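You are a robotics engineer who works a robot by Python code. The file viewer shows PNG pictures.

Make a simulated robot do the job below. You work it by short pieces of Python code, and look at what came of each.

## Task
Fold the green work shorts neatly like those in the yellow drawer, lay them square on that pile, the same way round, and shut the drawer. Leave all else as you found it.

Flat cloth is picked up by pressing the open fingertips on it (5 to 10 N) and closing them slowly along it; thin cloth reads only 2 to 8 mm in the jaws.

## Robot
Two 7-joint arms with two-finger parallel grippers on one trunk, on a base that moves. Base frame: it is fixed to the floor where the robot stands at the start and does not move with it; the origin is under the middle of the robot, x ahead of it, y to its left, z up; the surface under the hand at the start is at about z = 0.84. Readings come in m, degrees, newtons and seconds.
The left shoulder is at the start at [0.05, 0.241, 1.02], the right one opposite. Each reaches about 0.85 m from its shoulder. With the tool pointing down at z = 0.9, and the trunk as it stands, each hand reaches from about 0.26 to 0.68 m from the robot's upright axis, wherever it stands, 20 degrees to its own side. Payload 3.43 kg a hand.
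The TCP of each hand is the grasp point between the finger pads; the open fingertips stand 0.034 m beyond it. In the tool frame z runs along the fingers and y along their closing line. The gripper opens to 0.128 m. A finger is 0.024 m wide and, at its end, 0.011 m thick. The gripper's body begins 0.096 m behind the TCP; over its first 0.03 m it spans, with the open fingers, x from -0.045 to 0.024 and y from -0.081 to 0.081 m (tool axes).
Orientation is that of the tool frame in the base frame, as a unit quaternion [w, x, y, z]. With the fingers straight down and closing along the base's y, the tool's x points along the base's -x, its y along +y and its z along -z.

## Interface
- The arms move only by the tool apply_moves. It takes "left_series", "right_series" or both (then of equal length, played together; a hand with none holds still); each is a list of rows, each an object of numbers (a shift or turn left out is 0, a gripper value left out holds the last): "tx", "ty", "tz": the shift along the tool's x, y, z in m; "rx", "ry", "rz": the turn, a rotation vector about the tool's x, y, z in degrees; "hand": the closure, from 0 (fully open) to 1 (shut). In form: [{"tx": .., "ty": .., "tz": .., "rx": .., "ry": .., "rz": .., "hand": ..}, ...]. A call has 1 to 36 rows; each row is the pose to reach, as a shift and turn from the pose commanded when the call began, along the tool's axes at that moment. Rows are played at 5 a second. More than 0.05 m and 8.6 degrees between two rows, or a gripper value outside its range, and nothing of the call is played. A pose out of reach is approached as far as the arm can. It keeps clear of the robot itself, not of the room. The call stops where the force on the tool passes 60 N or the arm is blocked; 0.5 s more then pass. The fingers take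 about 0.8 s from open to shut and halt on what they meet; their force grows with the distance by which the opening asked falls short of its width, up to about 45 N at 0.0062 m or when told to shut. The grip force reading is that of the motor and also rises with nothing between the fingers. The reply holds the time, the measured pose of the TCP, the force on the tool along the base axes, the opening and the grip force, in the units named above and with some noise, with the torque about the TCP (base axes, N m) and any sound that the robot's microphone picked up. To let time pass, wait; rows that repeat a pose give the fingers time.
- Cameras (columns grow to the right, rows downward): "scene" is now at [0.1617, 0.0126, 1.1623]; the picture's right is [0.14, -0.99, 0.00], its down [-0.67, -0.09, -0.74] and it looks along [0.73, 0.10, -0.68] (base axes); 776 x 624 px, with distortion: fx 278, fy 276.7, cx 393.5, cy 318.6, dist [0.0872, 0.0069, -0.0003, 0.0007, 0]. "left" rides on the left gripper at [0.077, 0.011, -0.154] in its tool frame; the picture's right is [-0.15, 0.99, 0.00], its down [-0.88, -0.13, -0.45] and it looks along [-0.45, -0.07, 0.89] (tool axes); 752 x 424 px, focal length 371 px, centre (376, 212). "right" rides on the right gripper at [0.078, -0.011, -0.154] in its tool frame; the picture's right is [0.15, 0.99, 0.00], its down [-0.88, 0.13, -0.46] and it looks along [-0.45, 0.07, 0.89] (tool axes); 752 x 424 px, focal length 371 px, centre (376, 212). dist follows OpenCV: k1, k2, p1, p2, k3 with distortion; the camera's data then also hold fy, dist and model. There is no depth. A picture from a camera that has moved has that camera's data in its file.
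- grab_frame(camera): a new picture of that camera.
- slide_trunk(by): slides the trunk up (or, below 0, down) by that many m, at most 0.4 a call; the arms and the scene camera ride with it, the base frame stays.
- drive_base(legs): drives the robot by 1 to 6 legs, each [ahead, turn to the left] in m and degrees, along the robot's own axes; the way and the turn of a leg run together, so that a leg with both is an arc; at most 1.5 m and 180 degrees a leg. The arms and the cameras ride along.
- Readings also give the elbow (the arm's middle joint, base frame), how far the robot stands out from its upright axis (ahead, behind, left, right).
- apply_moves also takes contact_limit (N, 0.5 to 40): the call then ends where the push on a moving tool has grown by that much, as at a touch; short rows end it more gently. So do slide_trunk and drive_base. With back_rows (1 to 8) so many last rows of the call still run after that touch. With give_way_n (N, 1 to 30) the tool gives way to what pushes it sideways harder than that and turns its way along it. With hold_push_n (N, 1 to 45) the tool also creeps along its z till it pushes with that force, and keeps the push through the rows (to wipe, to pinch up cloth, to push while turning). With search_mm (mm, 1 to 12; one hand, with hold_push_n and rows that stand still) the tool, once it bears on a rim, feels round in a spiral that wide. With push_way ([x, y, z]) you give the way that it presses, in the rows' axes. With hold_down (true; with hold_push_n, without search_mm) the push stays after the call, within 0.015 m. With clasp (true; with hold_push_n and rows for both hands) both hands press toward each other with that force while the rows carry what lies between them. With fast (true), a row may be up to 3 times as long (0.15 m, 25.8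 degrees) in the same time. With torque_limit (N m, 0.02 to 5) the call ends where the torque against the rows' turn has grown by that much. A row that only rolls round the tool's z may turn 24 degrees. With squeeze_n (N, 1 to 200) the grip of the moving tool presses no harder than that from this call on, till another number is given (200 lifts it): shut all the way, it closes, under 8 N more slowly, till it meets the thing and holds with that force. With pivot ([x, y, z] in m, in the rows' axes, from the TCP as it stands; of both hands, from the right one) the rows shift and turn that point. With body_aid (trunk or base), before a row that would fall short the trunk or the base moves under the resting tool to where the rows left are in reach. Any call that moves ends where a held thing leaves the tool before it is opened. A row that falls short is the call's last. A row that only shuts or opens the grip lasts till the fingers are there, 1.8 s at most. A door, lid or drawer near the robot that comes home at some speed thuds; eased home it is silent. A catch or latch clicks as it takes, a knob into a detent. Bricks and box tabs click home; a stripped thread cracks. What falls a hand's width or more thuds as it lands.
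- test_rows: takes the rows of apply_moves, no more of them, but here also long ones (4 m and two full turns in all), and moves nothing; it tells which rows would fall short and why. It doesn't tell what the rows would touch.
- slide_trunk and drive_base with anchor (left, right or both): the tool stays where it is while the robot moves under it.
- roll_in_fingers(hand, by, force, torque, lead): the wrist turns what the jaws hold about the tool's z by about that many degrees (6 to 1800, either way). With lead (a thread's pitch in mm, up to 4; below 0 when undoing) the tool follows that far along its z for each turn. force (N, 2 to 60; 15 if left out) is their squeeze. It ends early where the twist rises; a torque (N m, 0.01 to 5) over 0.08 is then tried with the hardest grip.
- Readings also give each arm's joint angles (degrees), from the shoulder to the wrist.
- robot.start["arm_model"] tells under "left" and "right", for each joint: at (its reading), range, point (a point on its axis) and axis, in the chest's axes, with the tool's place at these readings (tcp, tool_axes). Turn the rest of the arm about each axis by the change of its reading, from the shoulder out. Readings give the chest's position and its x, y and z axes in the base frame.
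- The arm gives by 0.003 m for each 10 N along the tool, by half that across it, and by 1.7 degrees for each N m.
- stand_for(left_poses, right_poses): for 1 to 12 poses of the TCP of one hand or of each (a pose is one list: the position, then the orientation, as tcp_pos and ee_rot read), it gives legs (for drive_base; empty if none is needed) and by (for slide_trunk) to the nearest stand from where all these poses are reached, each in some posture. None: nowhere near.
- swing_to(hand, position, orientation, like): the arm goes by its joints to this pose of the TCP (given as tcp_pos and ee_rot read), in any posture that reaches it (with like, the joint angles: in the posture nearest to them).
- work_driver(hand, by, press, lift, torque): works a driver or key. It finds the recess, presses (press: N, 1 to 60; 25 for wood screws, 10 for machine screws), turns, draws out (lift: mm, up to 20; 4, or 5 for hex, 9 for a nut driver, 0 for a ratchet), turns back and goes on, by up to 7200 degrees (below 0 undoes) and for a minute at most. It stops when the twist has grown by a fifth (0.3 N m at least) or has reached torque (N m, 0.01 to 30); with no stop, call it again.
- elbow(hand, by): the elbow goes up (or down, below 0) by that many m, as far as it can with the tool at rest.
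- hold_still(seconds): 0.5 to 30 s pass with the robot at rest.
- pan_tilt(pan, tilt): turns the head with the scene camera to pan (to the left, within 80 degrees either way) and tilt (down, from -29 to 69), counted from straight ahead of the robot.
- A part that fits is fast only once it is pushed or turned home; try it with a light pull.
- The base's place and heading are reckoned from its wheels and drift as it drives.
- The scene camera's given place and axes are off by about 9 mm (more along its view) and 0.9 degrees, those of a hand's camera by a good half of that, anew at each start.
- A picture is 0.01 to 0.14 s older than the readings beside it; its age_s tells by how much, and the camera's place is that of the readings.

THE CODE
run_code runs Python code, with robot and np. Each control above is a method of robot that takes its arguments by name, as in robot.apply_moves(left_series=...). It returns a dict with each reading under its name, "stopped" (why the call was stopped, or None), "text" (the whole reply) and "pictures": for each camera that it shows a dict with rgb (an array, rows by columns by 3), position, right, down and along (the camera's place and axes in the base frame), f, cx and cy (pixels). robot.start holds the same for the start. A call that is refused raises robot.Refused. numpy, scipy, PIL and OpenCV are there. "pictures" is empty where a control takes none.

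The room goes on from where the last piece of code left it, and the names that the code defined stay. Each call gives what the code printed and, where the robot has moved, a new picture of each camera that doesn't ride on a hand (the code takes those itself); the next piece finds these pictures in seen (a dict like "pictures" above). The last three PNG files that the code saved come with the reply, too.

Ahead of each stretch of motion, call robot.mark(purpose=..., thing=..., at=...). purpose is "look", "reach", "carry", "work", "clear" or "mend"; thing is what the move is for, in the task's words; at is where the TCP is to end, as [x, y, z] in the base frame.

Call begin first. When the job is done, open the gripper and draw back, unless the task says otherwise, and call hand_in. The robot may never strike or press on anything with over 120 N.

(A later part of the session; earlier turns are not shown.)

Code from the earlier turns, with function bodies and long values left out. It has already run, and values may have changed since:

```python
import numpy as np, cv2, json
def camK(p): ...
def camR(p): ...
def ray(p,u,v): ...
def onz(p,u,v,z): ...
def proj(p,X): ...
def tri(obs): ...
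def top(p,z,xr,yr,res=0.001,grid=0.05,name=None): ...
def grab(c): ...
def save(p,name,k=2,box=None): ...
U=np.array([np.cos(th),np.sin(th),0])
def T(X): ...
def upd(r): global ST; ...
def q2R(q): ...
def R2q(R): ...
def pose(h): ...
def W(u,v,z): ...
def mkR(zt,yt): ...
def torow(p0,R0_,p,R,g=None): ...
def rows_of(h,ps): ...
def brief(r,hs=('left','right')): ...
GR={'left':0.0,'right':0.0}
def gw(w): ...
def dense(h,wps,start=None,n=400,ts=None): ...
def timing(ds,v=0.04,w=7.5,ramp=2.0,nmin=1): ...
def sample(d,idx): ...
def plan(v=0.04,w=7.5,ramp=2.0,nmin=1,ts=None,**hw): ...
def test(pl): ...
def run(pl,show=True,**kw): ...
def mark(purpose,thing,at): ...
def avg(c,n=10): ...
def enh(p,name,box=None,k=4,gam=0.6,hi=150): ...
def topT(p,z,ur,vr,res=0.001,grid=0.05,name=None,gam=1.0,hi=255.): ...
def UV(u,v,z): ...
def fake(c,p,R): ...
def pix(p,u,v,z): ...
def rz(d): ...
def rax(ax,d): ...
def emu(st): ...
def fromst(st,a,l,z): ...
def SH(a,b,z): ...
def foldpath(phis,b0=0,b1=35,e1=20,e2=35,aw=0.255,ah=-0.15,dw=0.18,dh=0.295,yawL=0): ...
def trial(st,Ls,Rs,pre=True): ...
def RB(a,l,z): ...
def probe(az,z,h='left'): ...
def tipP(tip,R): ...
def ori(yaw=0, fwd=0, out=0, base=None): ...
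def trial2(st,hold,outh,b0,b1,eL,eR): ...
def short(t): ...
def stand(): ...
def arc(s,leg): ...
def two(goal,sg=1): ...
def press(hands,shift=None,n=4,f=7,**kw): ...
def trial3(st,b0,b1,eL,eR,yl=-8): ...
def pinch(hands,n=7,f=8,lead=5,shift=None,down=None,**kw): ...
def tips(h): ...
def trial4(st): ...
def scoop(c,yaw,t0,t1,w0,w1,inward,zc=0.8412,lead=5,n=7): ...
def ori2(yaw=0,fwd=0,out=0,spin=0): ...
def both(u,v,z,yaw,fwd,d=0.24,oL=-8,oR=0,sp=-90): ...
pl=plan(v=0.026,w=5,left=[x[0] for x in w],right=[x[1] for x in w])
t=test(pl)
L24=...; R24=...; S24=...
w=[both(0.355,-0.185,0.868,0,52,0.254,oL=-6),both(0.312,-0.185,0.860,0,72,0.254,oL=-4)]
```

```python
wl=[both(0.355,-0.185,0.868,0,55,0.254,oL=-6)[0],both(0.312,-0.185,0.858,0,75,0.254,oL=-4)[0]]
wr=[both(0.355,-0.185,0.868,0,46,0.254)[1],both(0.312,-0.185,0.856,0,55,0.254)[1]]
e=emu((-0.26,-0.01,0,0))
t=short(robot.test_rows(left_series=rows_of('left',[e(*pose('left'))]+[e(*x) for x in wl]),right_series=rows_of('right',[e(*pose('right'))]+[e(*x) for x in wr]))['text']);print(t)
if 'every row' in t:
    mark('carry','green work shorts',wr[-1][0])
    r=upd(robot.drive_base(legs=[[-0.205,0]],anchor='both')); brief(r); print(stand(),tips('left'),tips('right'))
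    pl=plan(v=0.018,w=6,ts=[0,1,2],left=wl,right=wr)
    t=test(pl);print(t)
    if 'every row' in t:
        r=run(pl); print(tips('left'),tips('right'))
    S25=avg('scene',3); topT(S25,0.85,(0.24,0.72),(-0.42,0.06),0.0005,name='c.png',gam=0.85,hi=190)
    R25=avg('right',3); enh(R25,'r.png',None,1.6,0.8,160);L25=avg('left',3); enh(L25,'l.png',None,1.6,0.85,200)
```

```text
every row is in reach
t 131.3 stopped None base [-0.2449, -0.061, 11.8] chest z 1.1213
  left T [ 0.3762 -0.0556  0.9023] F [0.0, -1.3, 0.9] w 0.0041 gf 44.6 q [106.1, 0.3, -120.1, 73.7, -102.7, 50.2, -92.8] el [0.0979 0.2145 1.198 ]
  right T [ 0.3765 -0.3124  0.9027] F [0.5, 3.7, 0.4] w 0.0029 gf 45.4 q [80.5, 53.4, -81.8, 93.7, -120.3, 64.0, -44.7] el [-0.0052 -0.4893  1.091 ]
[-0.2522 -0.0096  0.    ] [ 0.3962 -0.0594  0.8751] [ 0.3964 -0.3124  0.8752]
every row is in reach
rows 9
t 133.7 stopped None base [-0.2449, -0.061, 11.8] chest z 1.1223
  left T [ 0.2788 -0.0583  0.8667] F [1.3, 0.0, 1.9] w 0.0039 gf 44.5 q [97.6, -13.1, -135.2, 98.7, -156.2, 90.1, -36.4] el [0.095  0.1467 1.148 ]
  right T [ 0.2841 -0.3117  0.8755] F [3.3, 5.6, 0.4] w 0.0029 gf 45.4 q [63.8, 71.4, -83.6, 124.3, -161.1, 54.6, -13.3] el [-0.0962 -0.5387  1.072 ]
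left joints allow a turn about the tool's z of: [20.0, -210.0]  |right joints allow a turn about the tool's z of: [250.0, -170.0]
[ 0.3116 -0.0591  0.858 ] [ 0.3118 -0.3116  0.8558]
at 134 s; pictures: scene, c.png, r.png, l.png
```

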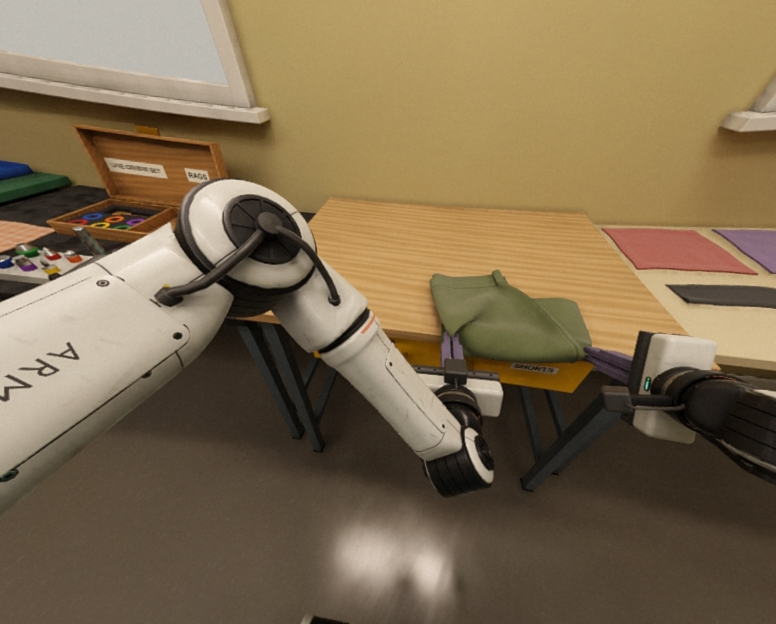

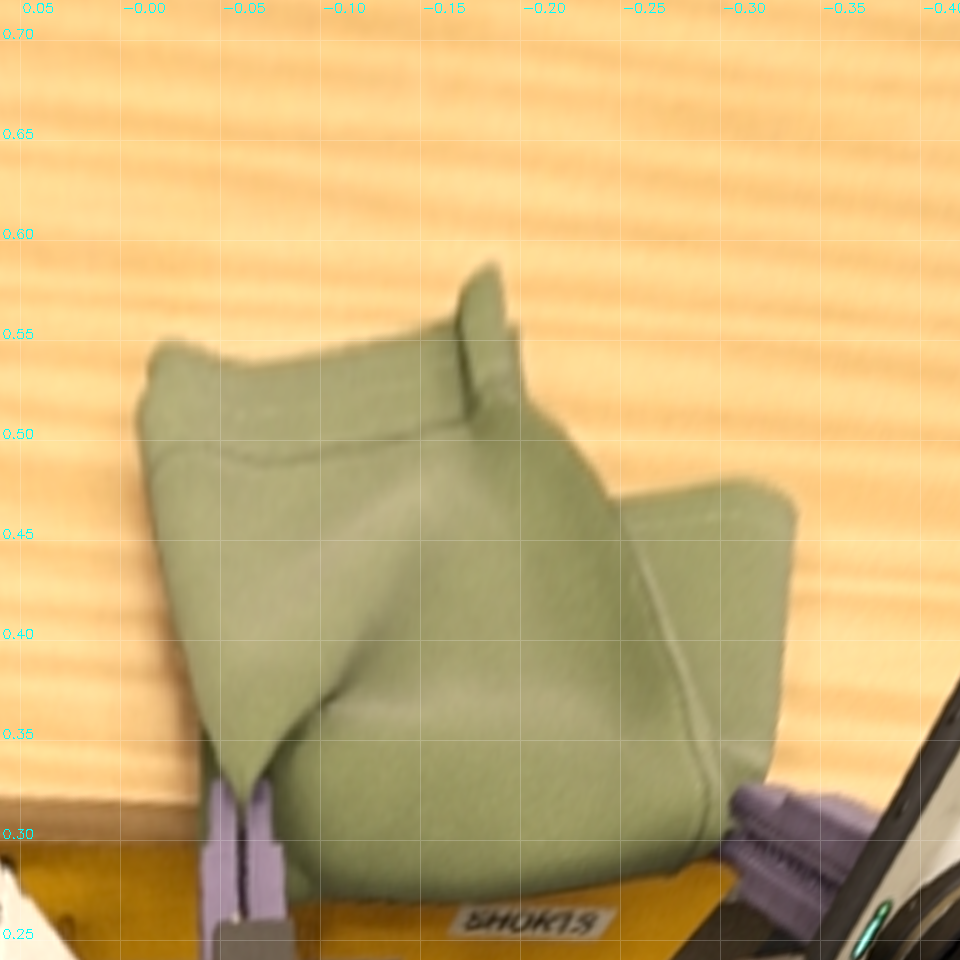

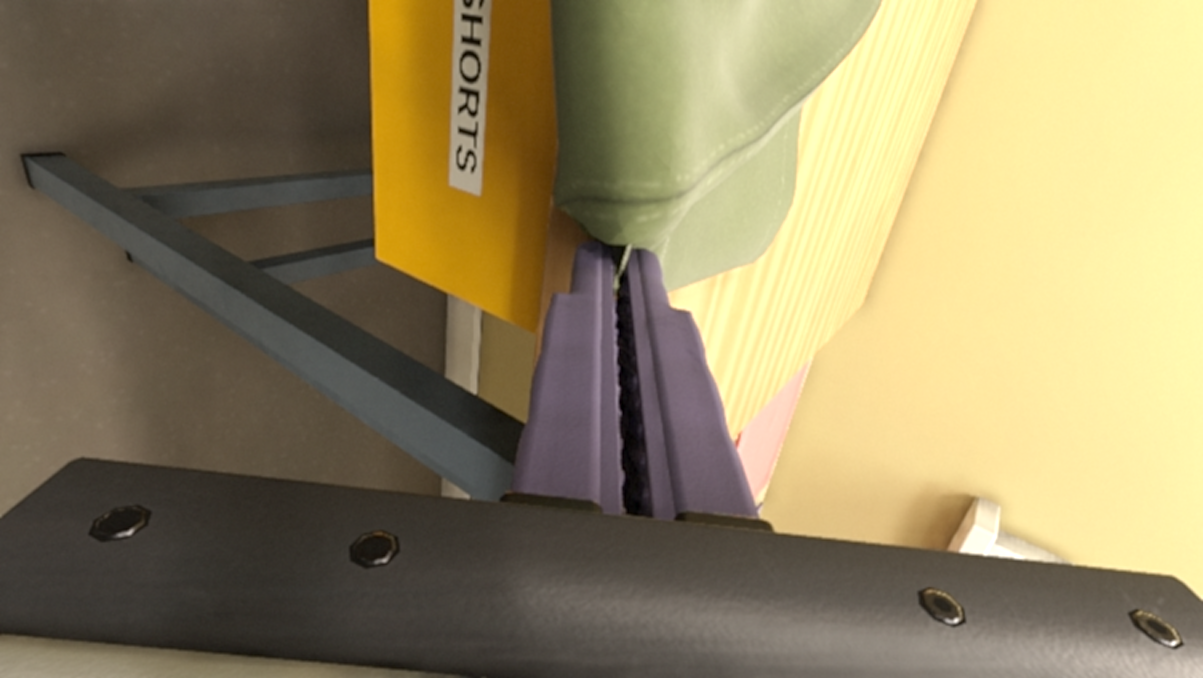

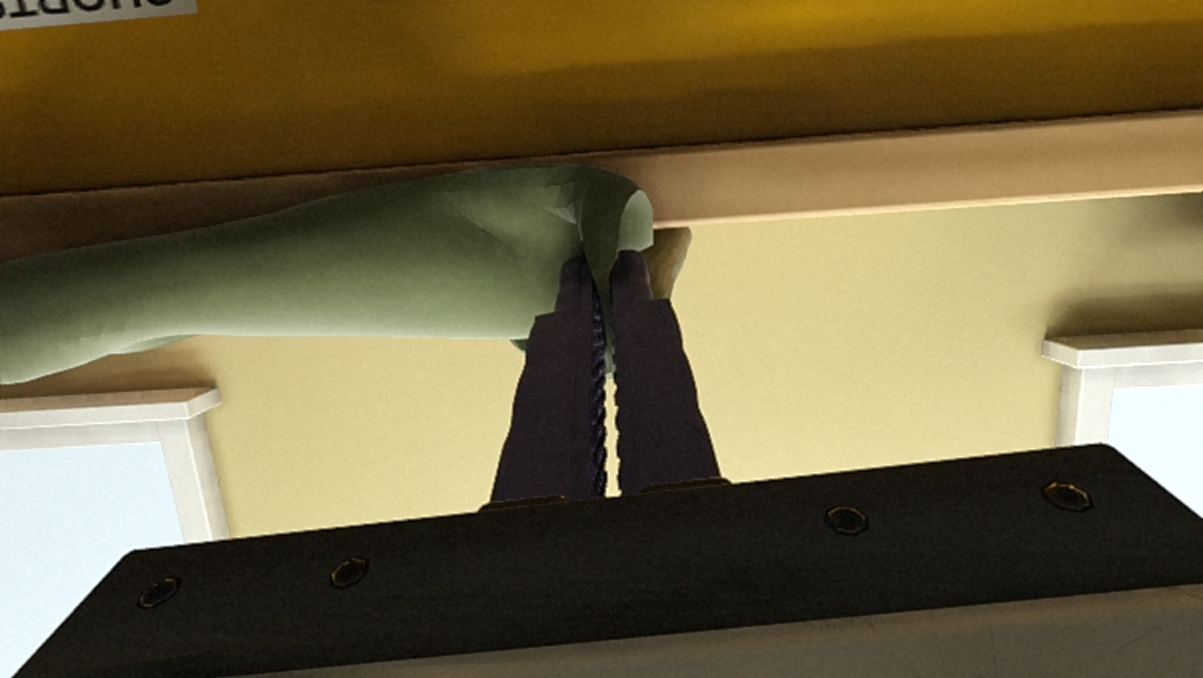

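```python
oLq=ori2(0,72,-4); oRq=ori2(0,55,0,-90)
Lp=[tipP(W(0.318,-0.058,0.864),oLq)+(1.0,),tipP(W(0.326,-0.057,0.869),oLq)+(1.0,),tipP(W(0.326,-0.051,0.869),oLq)+(gw(0.018),),tipP(W(0.324,-0.044,0.869),oLq)+(gw(0.032),)]
Rp=[tipP(W(0.316,-0.312,0.857),oRq)+(1.0,),tipP(W(0.322,-0.312,0.858),oRq)+(1.0,),tipP(W(0.322,-0.312,0.858),oRq)+(gw(0.015),),tipP(W(0.320,-0.317,0.858),oRq)+(gw(0.026),)]
GR['left']=gw(0.032);GR['right']=gw(0.026)
dl=dense('left',[tipP(W(0.275,-0.03,0.885),ori2(0,68,-4))+(gw(0.035),),tipP(W(0.25,0.14,0.97),ori2(0,45,0))+(gw(0.05),)],start=Lp[-1][:2],ts=[0,1,3.5])
dr=dense('right',[tipP(W(0.30,-0.352,0.868),oRq)+(gw(0.03),),tipP(W(0.245,-0.37,0.885),oRq)+(gw(0.04),)],start=Rp[-1][:2],ts=[0,1,3.5])
idx=timing([dl,dr],0.035,7,2)
pl={'left':Lp+sample(dl,idx),'right':Rp+sample(dr,idx)}
t=test(pl);print(t)
if 'every row' in t:
    mark('clear','green work shorts',pl['right'][-1][0])
    r=run(pl)
    S26=avg('scene',5); topT(S26,0.85,(0.24,0.66),(-0.42,0.06),0.0005,name='c.png',gam=0.85,hi=190); enh(S26,'s.png',(410,255,620,385),7,0.85,190)
    R26=avg('right',3); enh(R26,'r.png',None,1.6,0.8,160)
else: GR['left']=GR['right']=1.0
```

```text
every row is in reach
rows 14
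t 137.4 stopped None base [-0.2449, -0.061, 11.8] chest z 1.1223
  left T [0.2264 0.1411 0.9935] F [1.2, 0.1, 1.6] w 0.05 gf 0.2 q [132.1, 37.7, -125.6, 132.9, -118.9, 65.3, -77.2] el [-0.0057  0.4078  1.285 ]
  right T [ 0.2174 -0.37    0.9039] F [2.7, 3.8, 0.2] w 0.041 gf 0.1 q [61.5, 91.8, -82.2, 135.3, -160.2, 45.1, -14.0] el [-0.1931 -0.5624  1.12  ]
left joints allow a turn about the tool's z of: [110.0, -290.0]  |right joints allow a turn about the tool's z of: [180.0, -150.0]
at 137 s; pictures: scene, c.png, s.png, r.png
```

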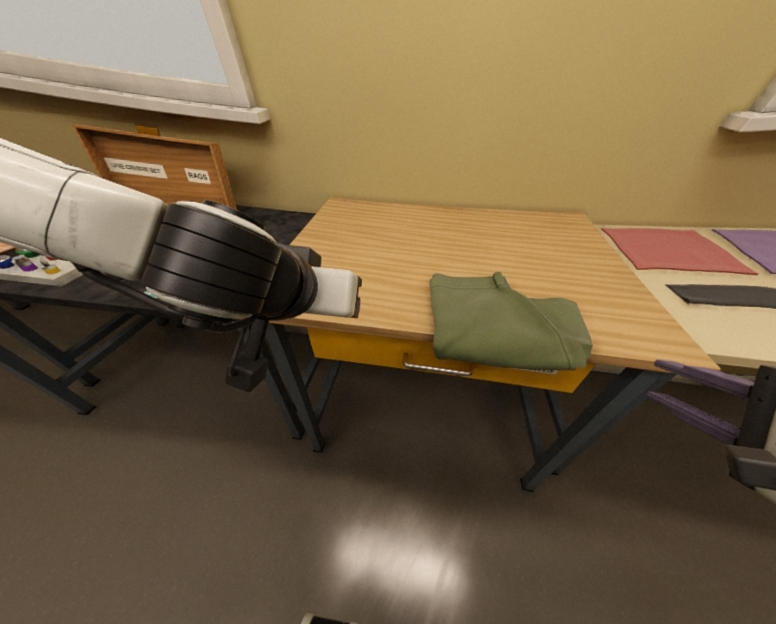

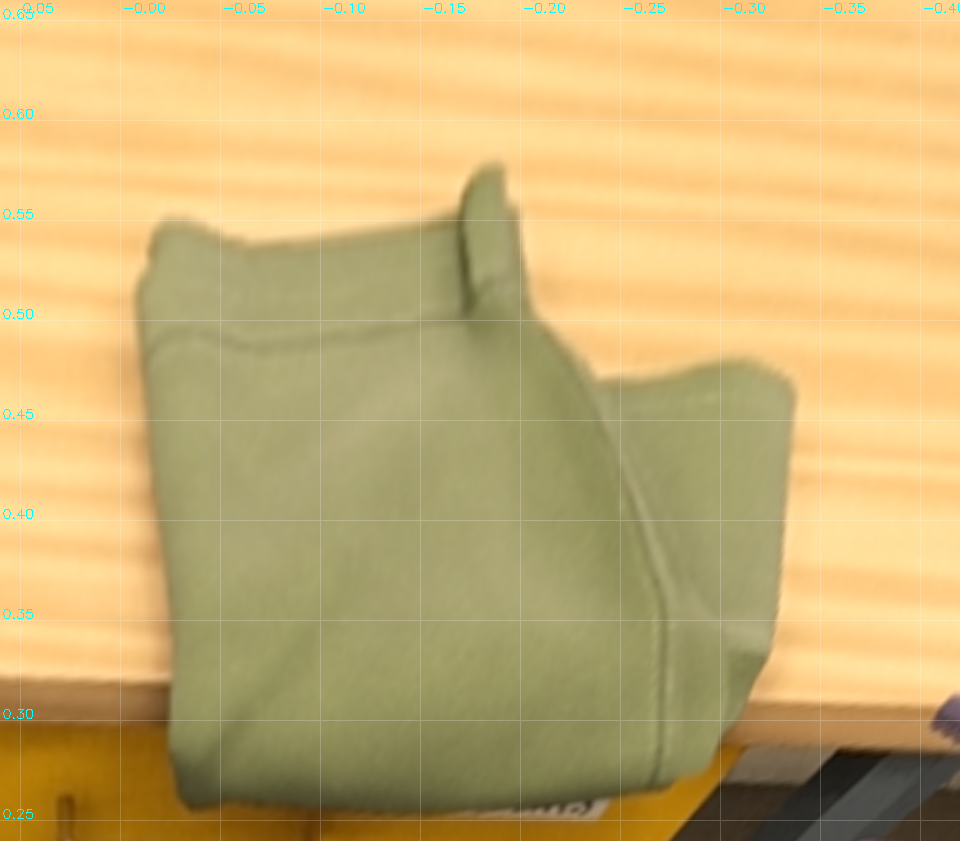

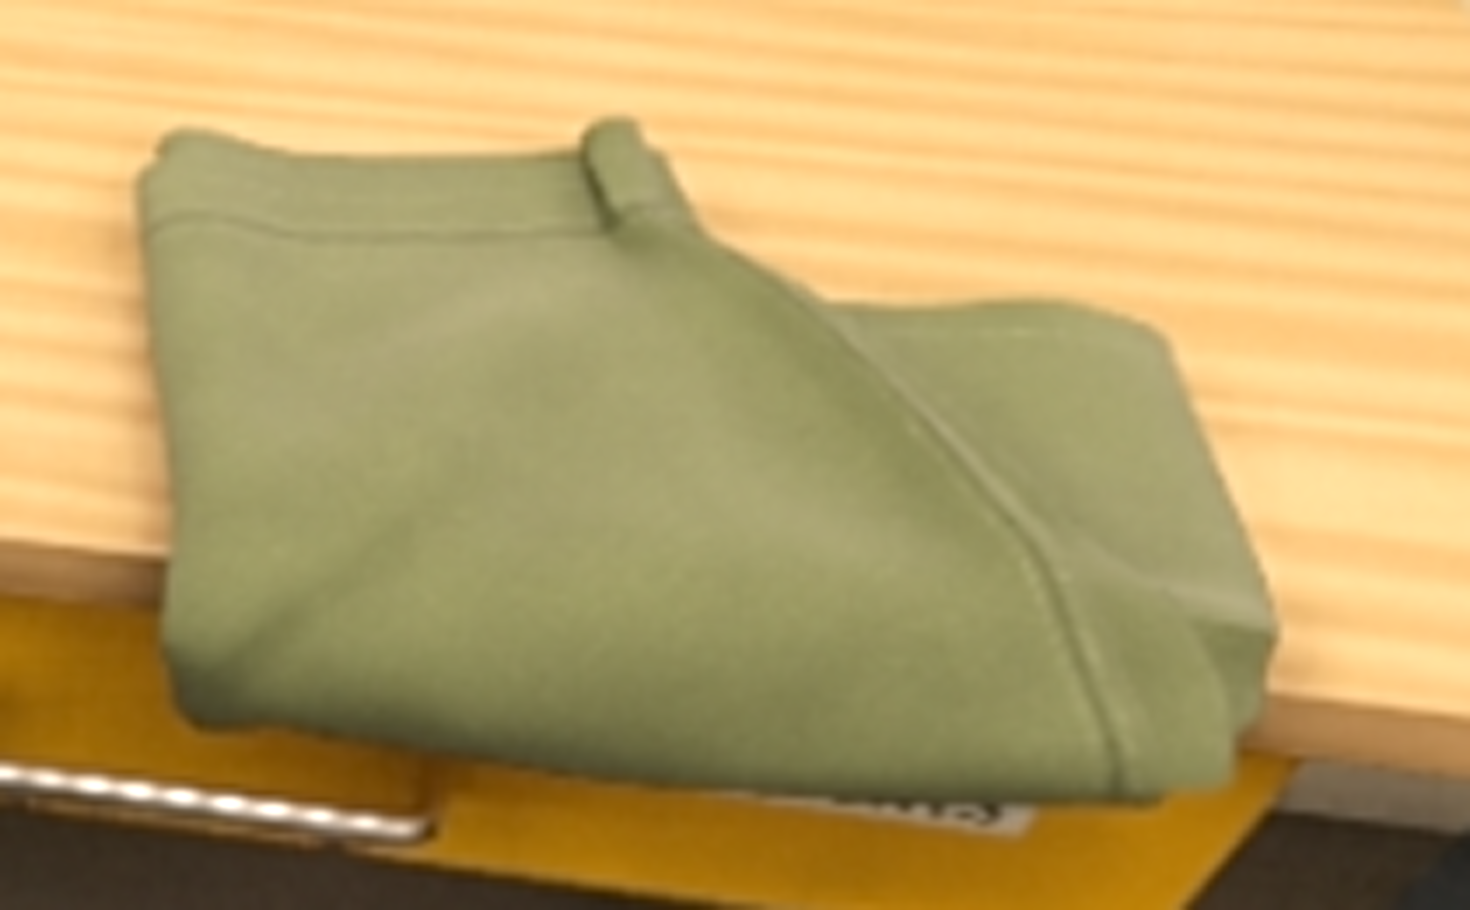

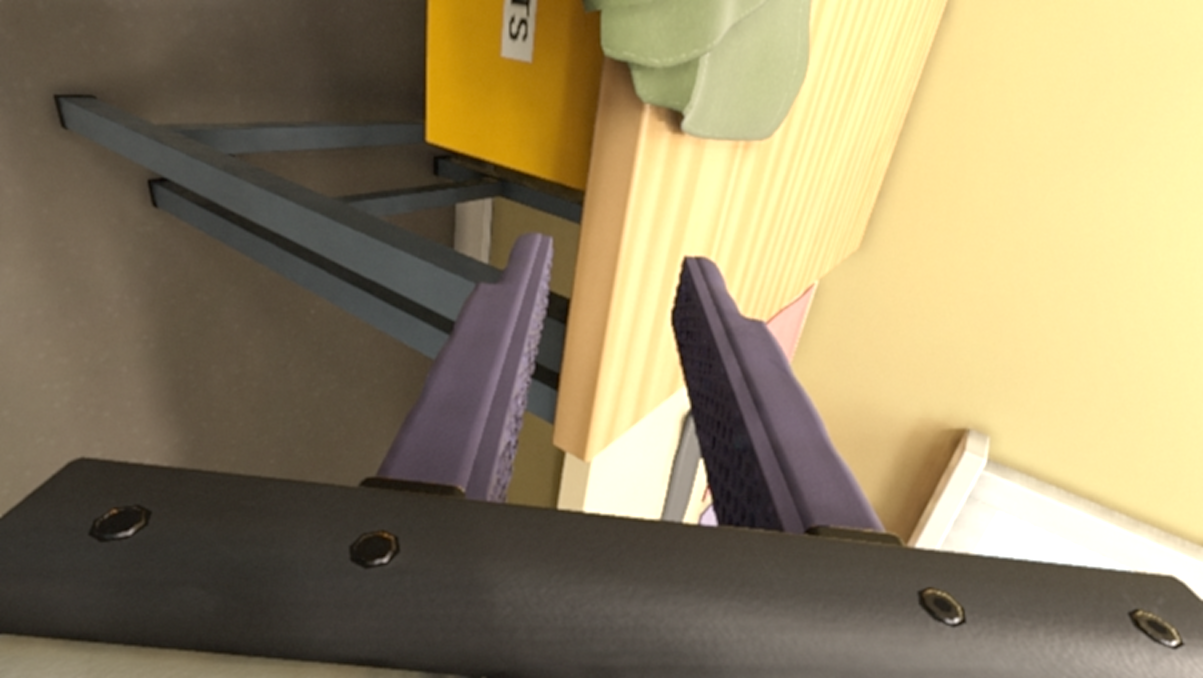

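```python
R26=avg('right',10); enh(R26,'r.png',(340,0,540,110),8,0.8,170)
L26=avg('left',6); enh(L26,'l.png',None,2,0.8,200)
for a,b in [((583,366),(603/1.6,52/1.6)),((586,359),(640/1.6,100/1.6)),((592,345),(683/1.6,129/1.6)),((577,303),(770/1.6,138/1.6))]:
    P,e=tri([(S26,*a),(R26,*b)]); print(T(P),np.round(e,4))
```

```text
[ 0.2839 -0.2964  0.8445] [0.0022 0.0022]
[ 0.3027 -0.3092  0.8484] [0.0063 0.0063]
[ 0.3254 -0.3199  0.861 ] [0.0038 0.0038]
[ 0.4489 -0.3309  0.8612] [0.0004 0.0004]
at 137 s; pictures: r.png, l.png
```

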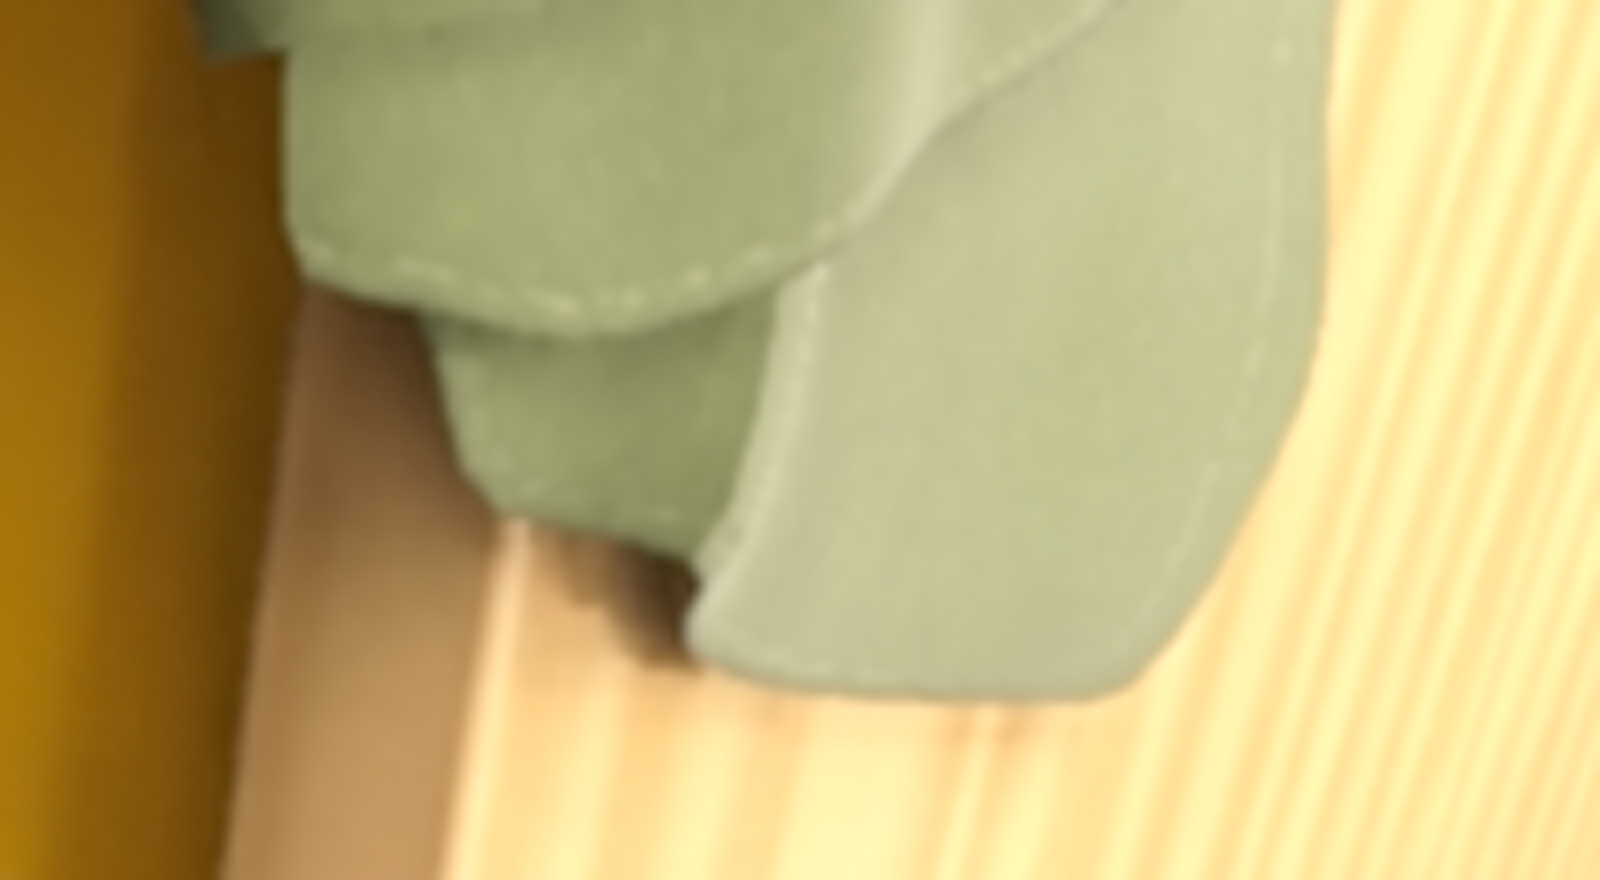

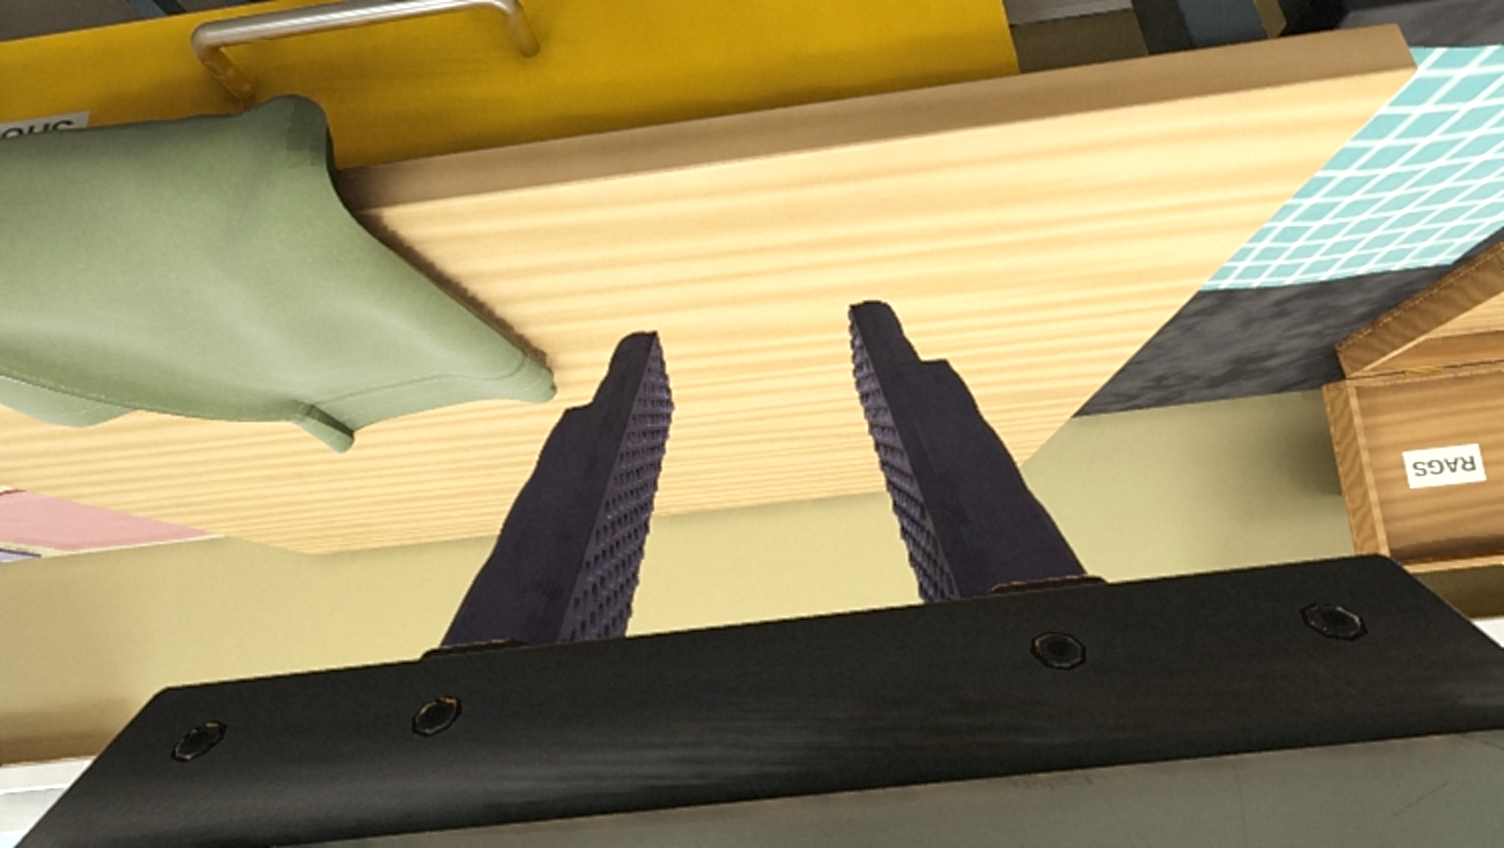

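```python
P,e=tri([(S26,439,359),(L26,145,49)]); print('left corner',T(P),np.round(e,4))
for u,v in [(113,58),(60,62),(5,68)]:
    best=None
    for su in np.arange(445,575,1.0):
        col=S26['f32'][340:380,int(su)]; g=(col[:,1]>col[:,0]*0.97)&(col[:,1]>col[:,2]*1.15)
        if not g.any(): continue
        sv=340+np.where(g)[0].max()+0.5
        P,e=tri([(S26,su,sv),(L26,u,v)])
        if best is None or e[0]<best[0]: best=(e[0],T(P),su,sv)
    print(best)
print('edge',[T(onz(L26,u/2,v/2,0.84)) for u,v in [(360,213),(1415,68)]],'under',[T(onz(L26,u/2,v/2,0.815)) for u,v in [(340,171),(1398,25)]])
for a,b in [((404,364),(515/2,8/2)),((471,373),(205/2,36/2))]:
    P,e=tri([(S26,*a),(L26,*b)]); print('handle',T(P),np.round(e,4))
```

```text
left corner [ 0.2933 -0.0415  0.8049] [0.0009 0.0009]
(0.0002967489800026723, array([ 0.3283, -0.1019,  0.7737]), np.float64(465.0), np.float64(358.5))
(0.0001234241762239546, array([ 0.3283, -0.1566,  0.7688]), np.float64(490.0), np.float64(362.5))
(8.440520056714861e-06, array([ 0.388 , -0.2974,  0.7014]), np.float64(541.0), np.float64(367.5))
edge [array([ 0.3285, -0.0302,  0.84  ]), array([0.3362, 0.422 , 0.84  ])] under [array([ 0.3294, -0.0421,  0.815 ]), array([0.3389, 0.4261, 0.815 ])]
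handle [0.3379 0.0353 0.7211] [0.0028 0.0028]
handle [ 0.335  -0.126   0.7141] [0.0005 0.0005]
at 137 s; pictures: none, as the robot has not moved
```

```python
def pit(p_): return ori2(0,90-p_,0,-90)
barL=W(0.330,0.008,0.728)
def atbar(du,p_,b=None): 
    b=barL if b is None else b
    return tipP(b-du*U+pit(p_).apply([0,0,0.016]),pit(p_))
def trial5(st,pend=55,travel=0.40):
    e=emu(st)
    hold=tipP(W(0.315,-0.25,0.865),pit(40))
    l=[tipP(W(0.25,0.008,0.78),pit(28)),atbar(0,28),atbar(0.1,28),atbar(0.2,35),atbar(0.3,45),atbar(travel,pend),tipP(W(0.0,0.0,0.92),pit(55)),tipP(W(0.25,-0.06,0.87),pit(40)),tipP(W(0.315,-0.06,0.83),pit(40))]
    r_=[tipP(W(0.315,-0.25,0.835),pit(40))]+[hold]*8
    for u,z,p_ in [(0.30,1.0,48),(0.31,1.12,52),(0.30,1.0,55),(0.2,0.87,55),(0.10,0.74,58)]:
        l.append(tipP(W(u,-0.06,z),pit(p_))); r_.append(tipP(W(u,-0.25,z),pit(p_)))
    return short(robot.test_rows(left_series=rows_of('left',[e(*x) for x in l]),right_series=rows_of('right',[e(*x) for x in r_]))['text'])
for st in [(-0.39,-0.01,0,0),(-0.39,-0.01,0,-0.06),(-0.39,-0.01,0,-0.1),(-0.39,0.0,-8,-0.06),(-0.40,-0.05,0,-0.06),(-0.40,-0.05,0,0)]:
    print(st,trial5(st))
```

```text
(-0.39, -0.01, 0, 0) left hand would fall short: row 10, 11, 12, 13 (row 10: the arm would meet the robot's body; short by 0.134 m and 7.0 degrees
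(-0.39, -0.01, 0, -0.06) left hand would fall short: row 10, 11, 12, 13, 14 (row 10: joint 7 at its end (1 is at the shoulder); short by 0.168 m and 9.0 degrees
(-0.39, -0.01, 0, -0.1) left hand would fall short: row 6, 9, 10, 11, 12, 13, 14 (row 6: the arm would meet the robot's body; short by 0.009 m and 1.0 degrees
(-0.39, 0.0, -8, -0.06) left hand would fall short: row 10, 11, 12, 13 (row 10: joint 3, 7 at its end (1 is at the shoulder); short by 0.126 m and 6.0 degrees
(-0.4, -0.05, 0, -0.06) left hand would fall short: row 10, 11, 12, 13, 14 (row 10: joint 3, 7 at its end (1 is at the shoulder); short by 0.156 m and 8.0 degrees
(-0.4, -0.05, 0, 0) left hand would fall short: row 10, 11, 12, 13 (row 10: joint 3, 7 at its end (1 is at the shoulder); short by 0.119 m and 6.0 degrees
at 137 s; pictures: scene
```

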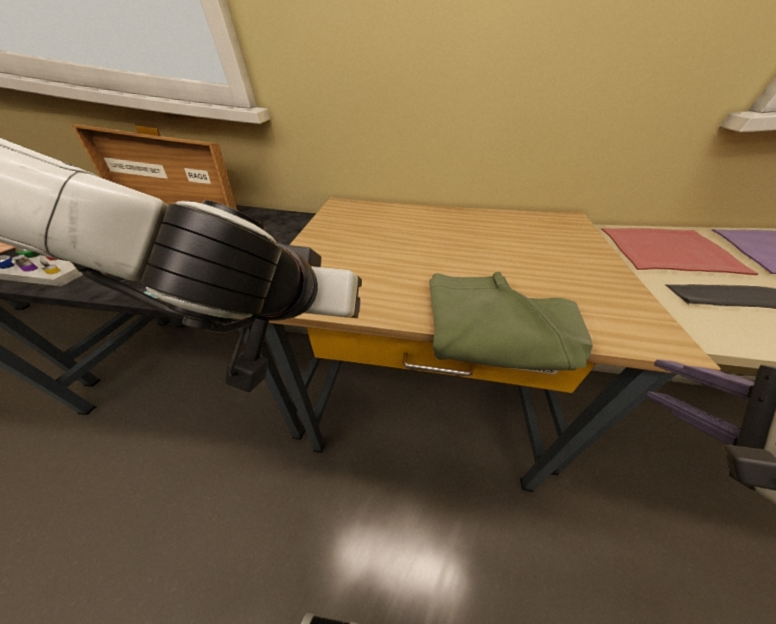

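```python
def pitL(p_,yaw=0): return ori2(yaw,90-p_,0,90)
def pitR(p_,yaw=0): return ori2(yaw,90-p_,0,-90)
def atbar(du,p_,b=None): 
    b=barL if b is None else b
    return tipP(b-du*U+pitL(p_).apply([0,0,0.016]),pitL(p_))
def trial5(st,pend=55,travel=0.40,yw=12):
    e=emu(st)
    hold=tipP(W(0.315,-0.253,0.865),pitR(40,yw))
    l=[tipP(W(0.25,0.008,0.78),pitL(28)),atbar(0,28),atbar(0.1,28),atbar(0.2,35),atbar(0.3,45),atbar(travel,pend),tipP(W(0.0,0.0,0.92),pitL(55)),tipP(W(0.25,-0.052,0.87),pitL(40,-yw)),tipP(W(0.315,-0.052,0.83),pitL(40,-yw))]
    r_=[tipP(W(0.315,-0.253,0.835),pitR(40,yw))]+[hold]*8
    for u,z,p_ in [(0.30,1.0,48),(0.31,1.12,52),(0.30,1.0,55),(0.2,0.87,55),(0.10,0.74,58)]:
        l.append(tipP(W(u,-0.052,z),pitL(p_,-yw))); r_.append(tipP(W(u,-0.253,z),pitR(p_,yw)))
    return short(robot.test_rows(left_series=rows_of('left',[e(*x) for x in l]),right_series=rows_of('right',[e(*x) for x in r_]))['text'])
for st in [(-0.39,-0.01,0,0),(-0.39,-0.01,0,-0.06),(-0.39,0.0,-8,0),(-0.40,-0.05,0,-0.06),(-0.40,-0.05,0,0)]:
    print(st,trial5(st))
```

```text
(-0.39, -0.01, 0, 0) every row is in reach
(-0.39, -0.01, 0, -0.06) left hand would fall short: row 11 (row 11: the arm would meet the robot's body; short by 0.004 m and 0.0 degrees
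(-0.39, 0.0, -8, 0) every row is in reach
(-0.4, -0.05, 0, -0.06) every row is in reach
(-0.4, -0.05, 0, 0) every row is in reach
at 137 s; pictures: scene
```

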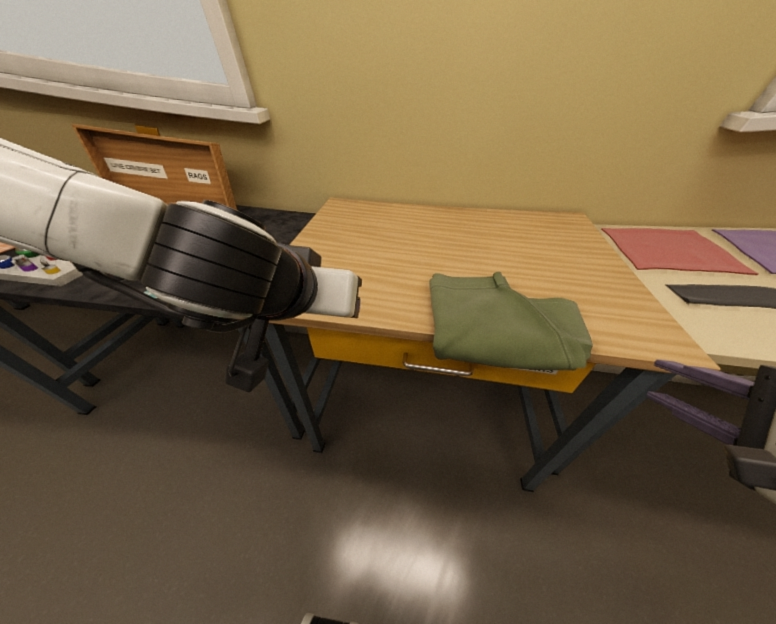

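```python
mark('reach','green work shorts, cross fold',W(0.29,-0.253,0.85))
r=upd(robot.drive_base(legs=two(np.array([-0.40,-0.025,0]),-1))); print(stand())
zR=pitR(35,12).apply([0,0,1])
Rw=[tipP(W(0.235,-0.268,0.872),pitR(35,12))+(gw(0.09),)]
pb=atbar(0,28); Lw=[(pb[0]-0.07*pitL(28).apply([0,0,1]),pb[1],gw(0.042))]
pl=plan(left=Lw,right=Rw)
t=test(pl);print(t)
if 'every row' in t:
    r=run(pl)
    S27=avg('scene',4); enh(S27,'s.png',(380,220,640,380),6,0.85,190)
    R27=avg('right',4); enh(R27,'r.png',None,2,0.8,160);L27=avg('left',4); enh(L27,'l.png',None,2,0.8,200)
```

```text
[-0.3968 -0.0239 -0.4   ]
every row is in reach
rows 15
t 143.4 stopped None base [-0.3837, -0.1045, 11.4] chest z 1.124
  left T [0.2523 0.0077 0.7687] F [-0.3, 0.3, 1.9] w 0.041 gf 0.0 q [82.9, 4.1, -129.4, 75.8, -164.3, 60.2, 33.0] el [-0.0405  0.222   1.073 ]
  right T [ 0.2077 -0.2738  0.8914] F [1.1, 3.3, 0.5] w 0.0889 gf 0.0 q [68.5, 60.3, -81.6, 109.8, -147.9, 44.7, -31.7] el [-0.1906 -0.5261  1.064 ]
left joints allow a turn about the tool's z of: [220.0, -140.0]  |right joints allow a turn about the tool's z of: [270.0, -180.0]
at 143 s; pictures: scene, s.png, r.png, l.png
```

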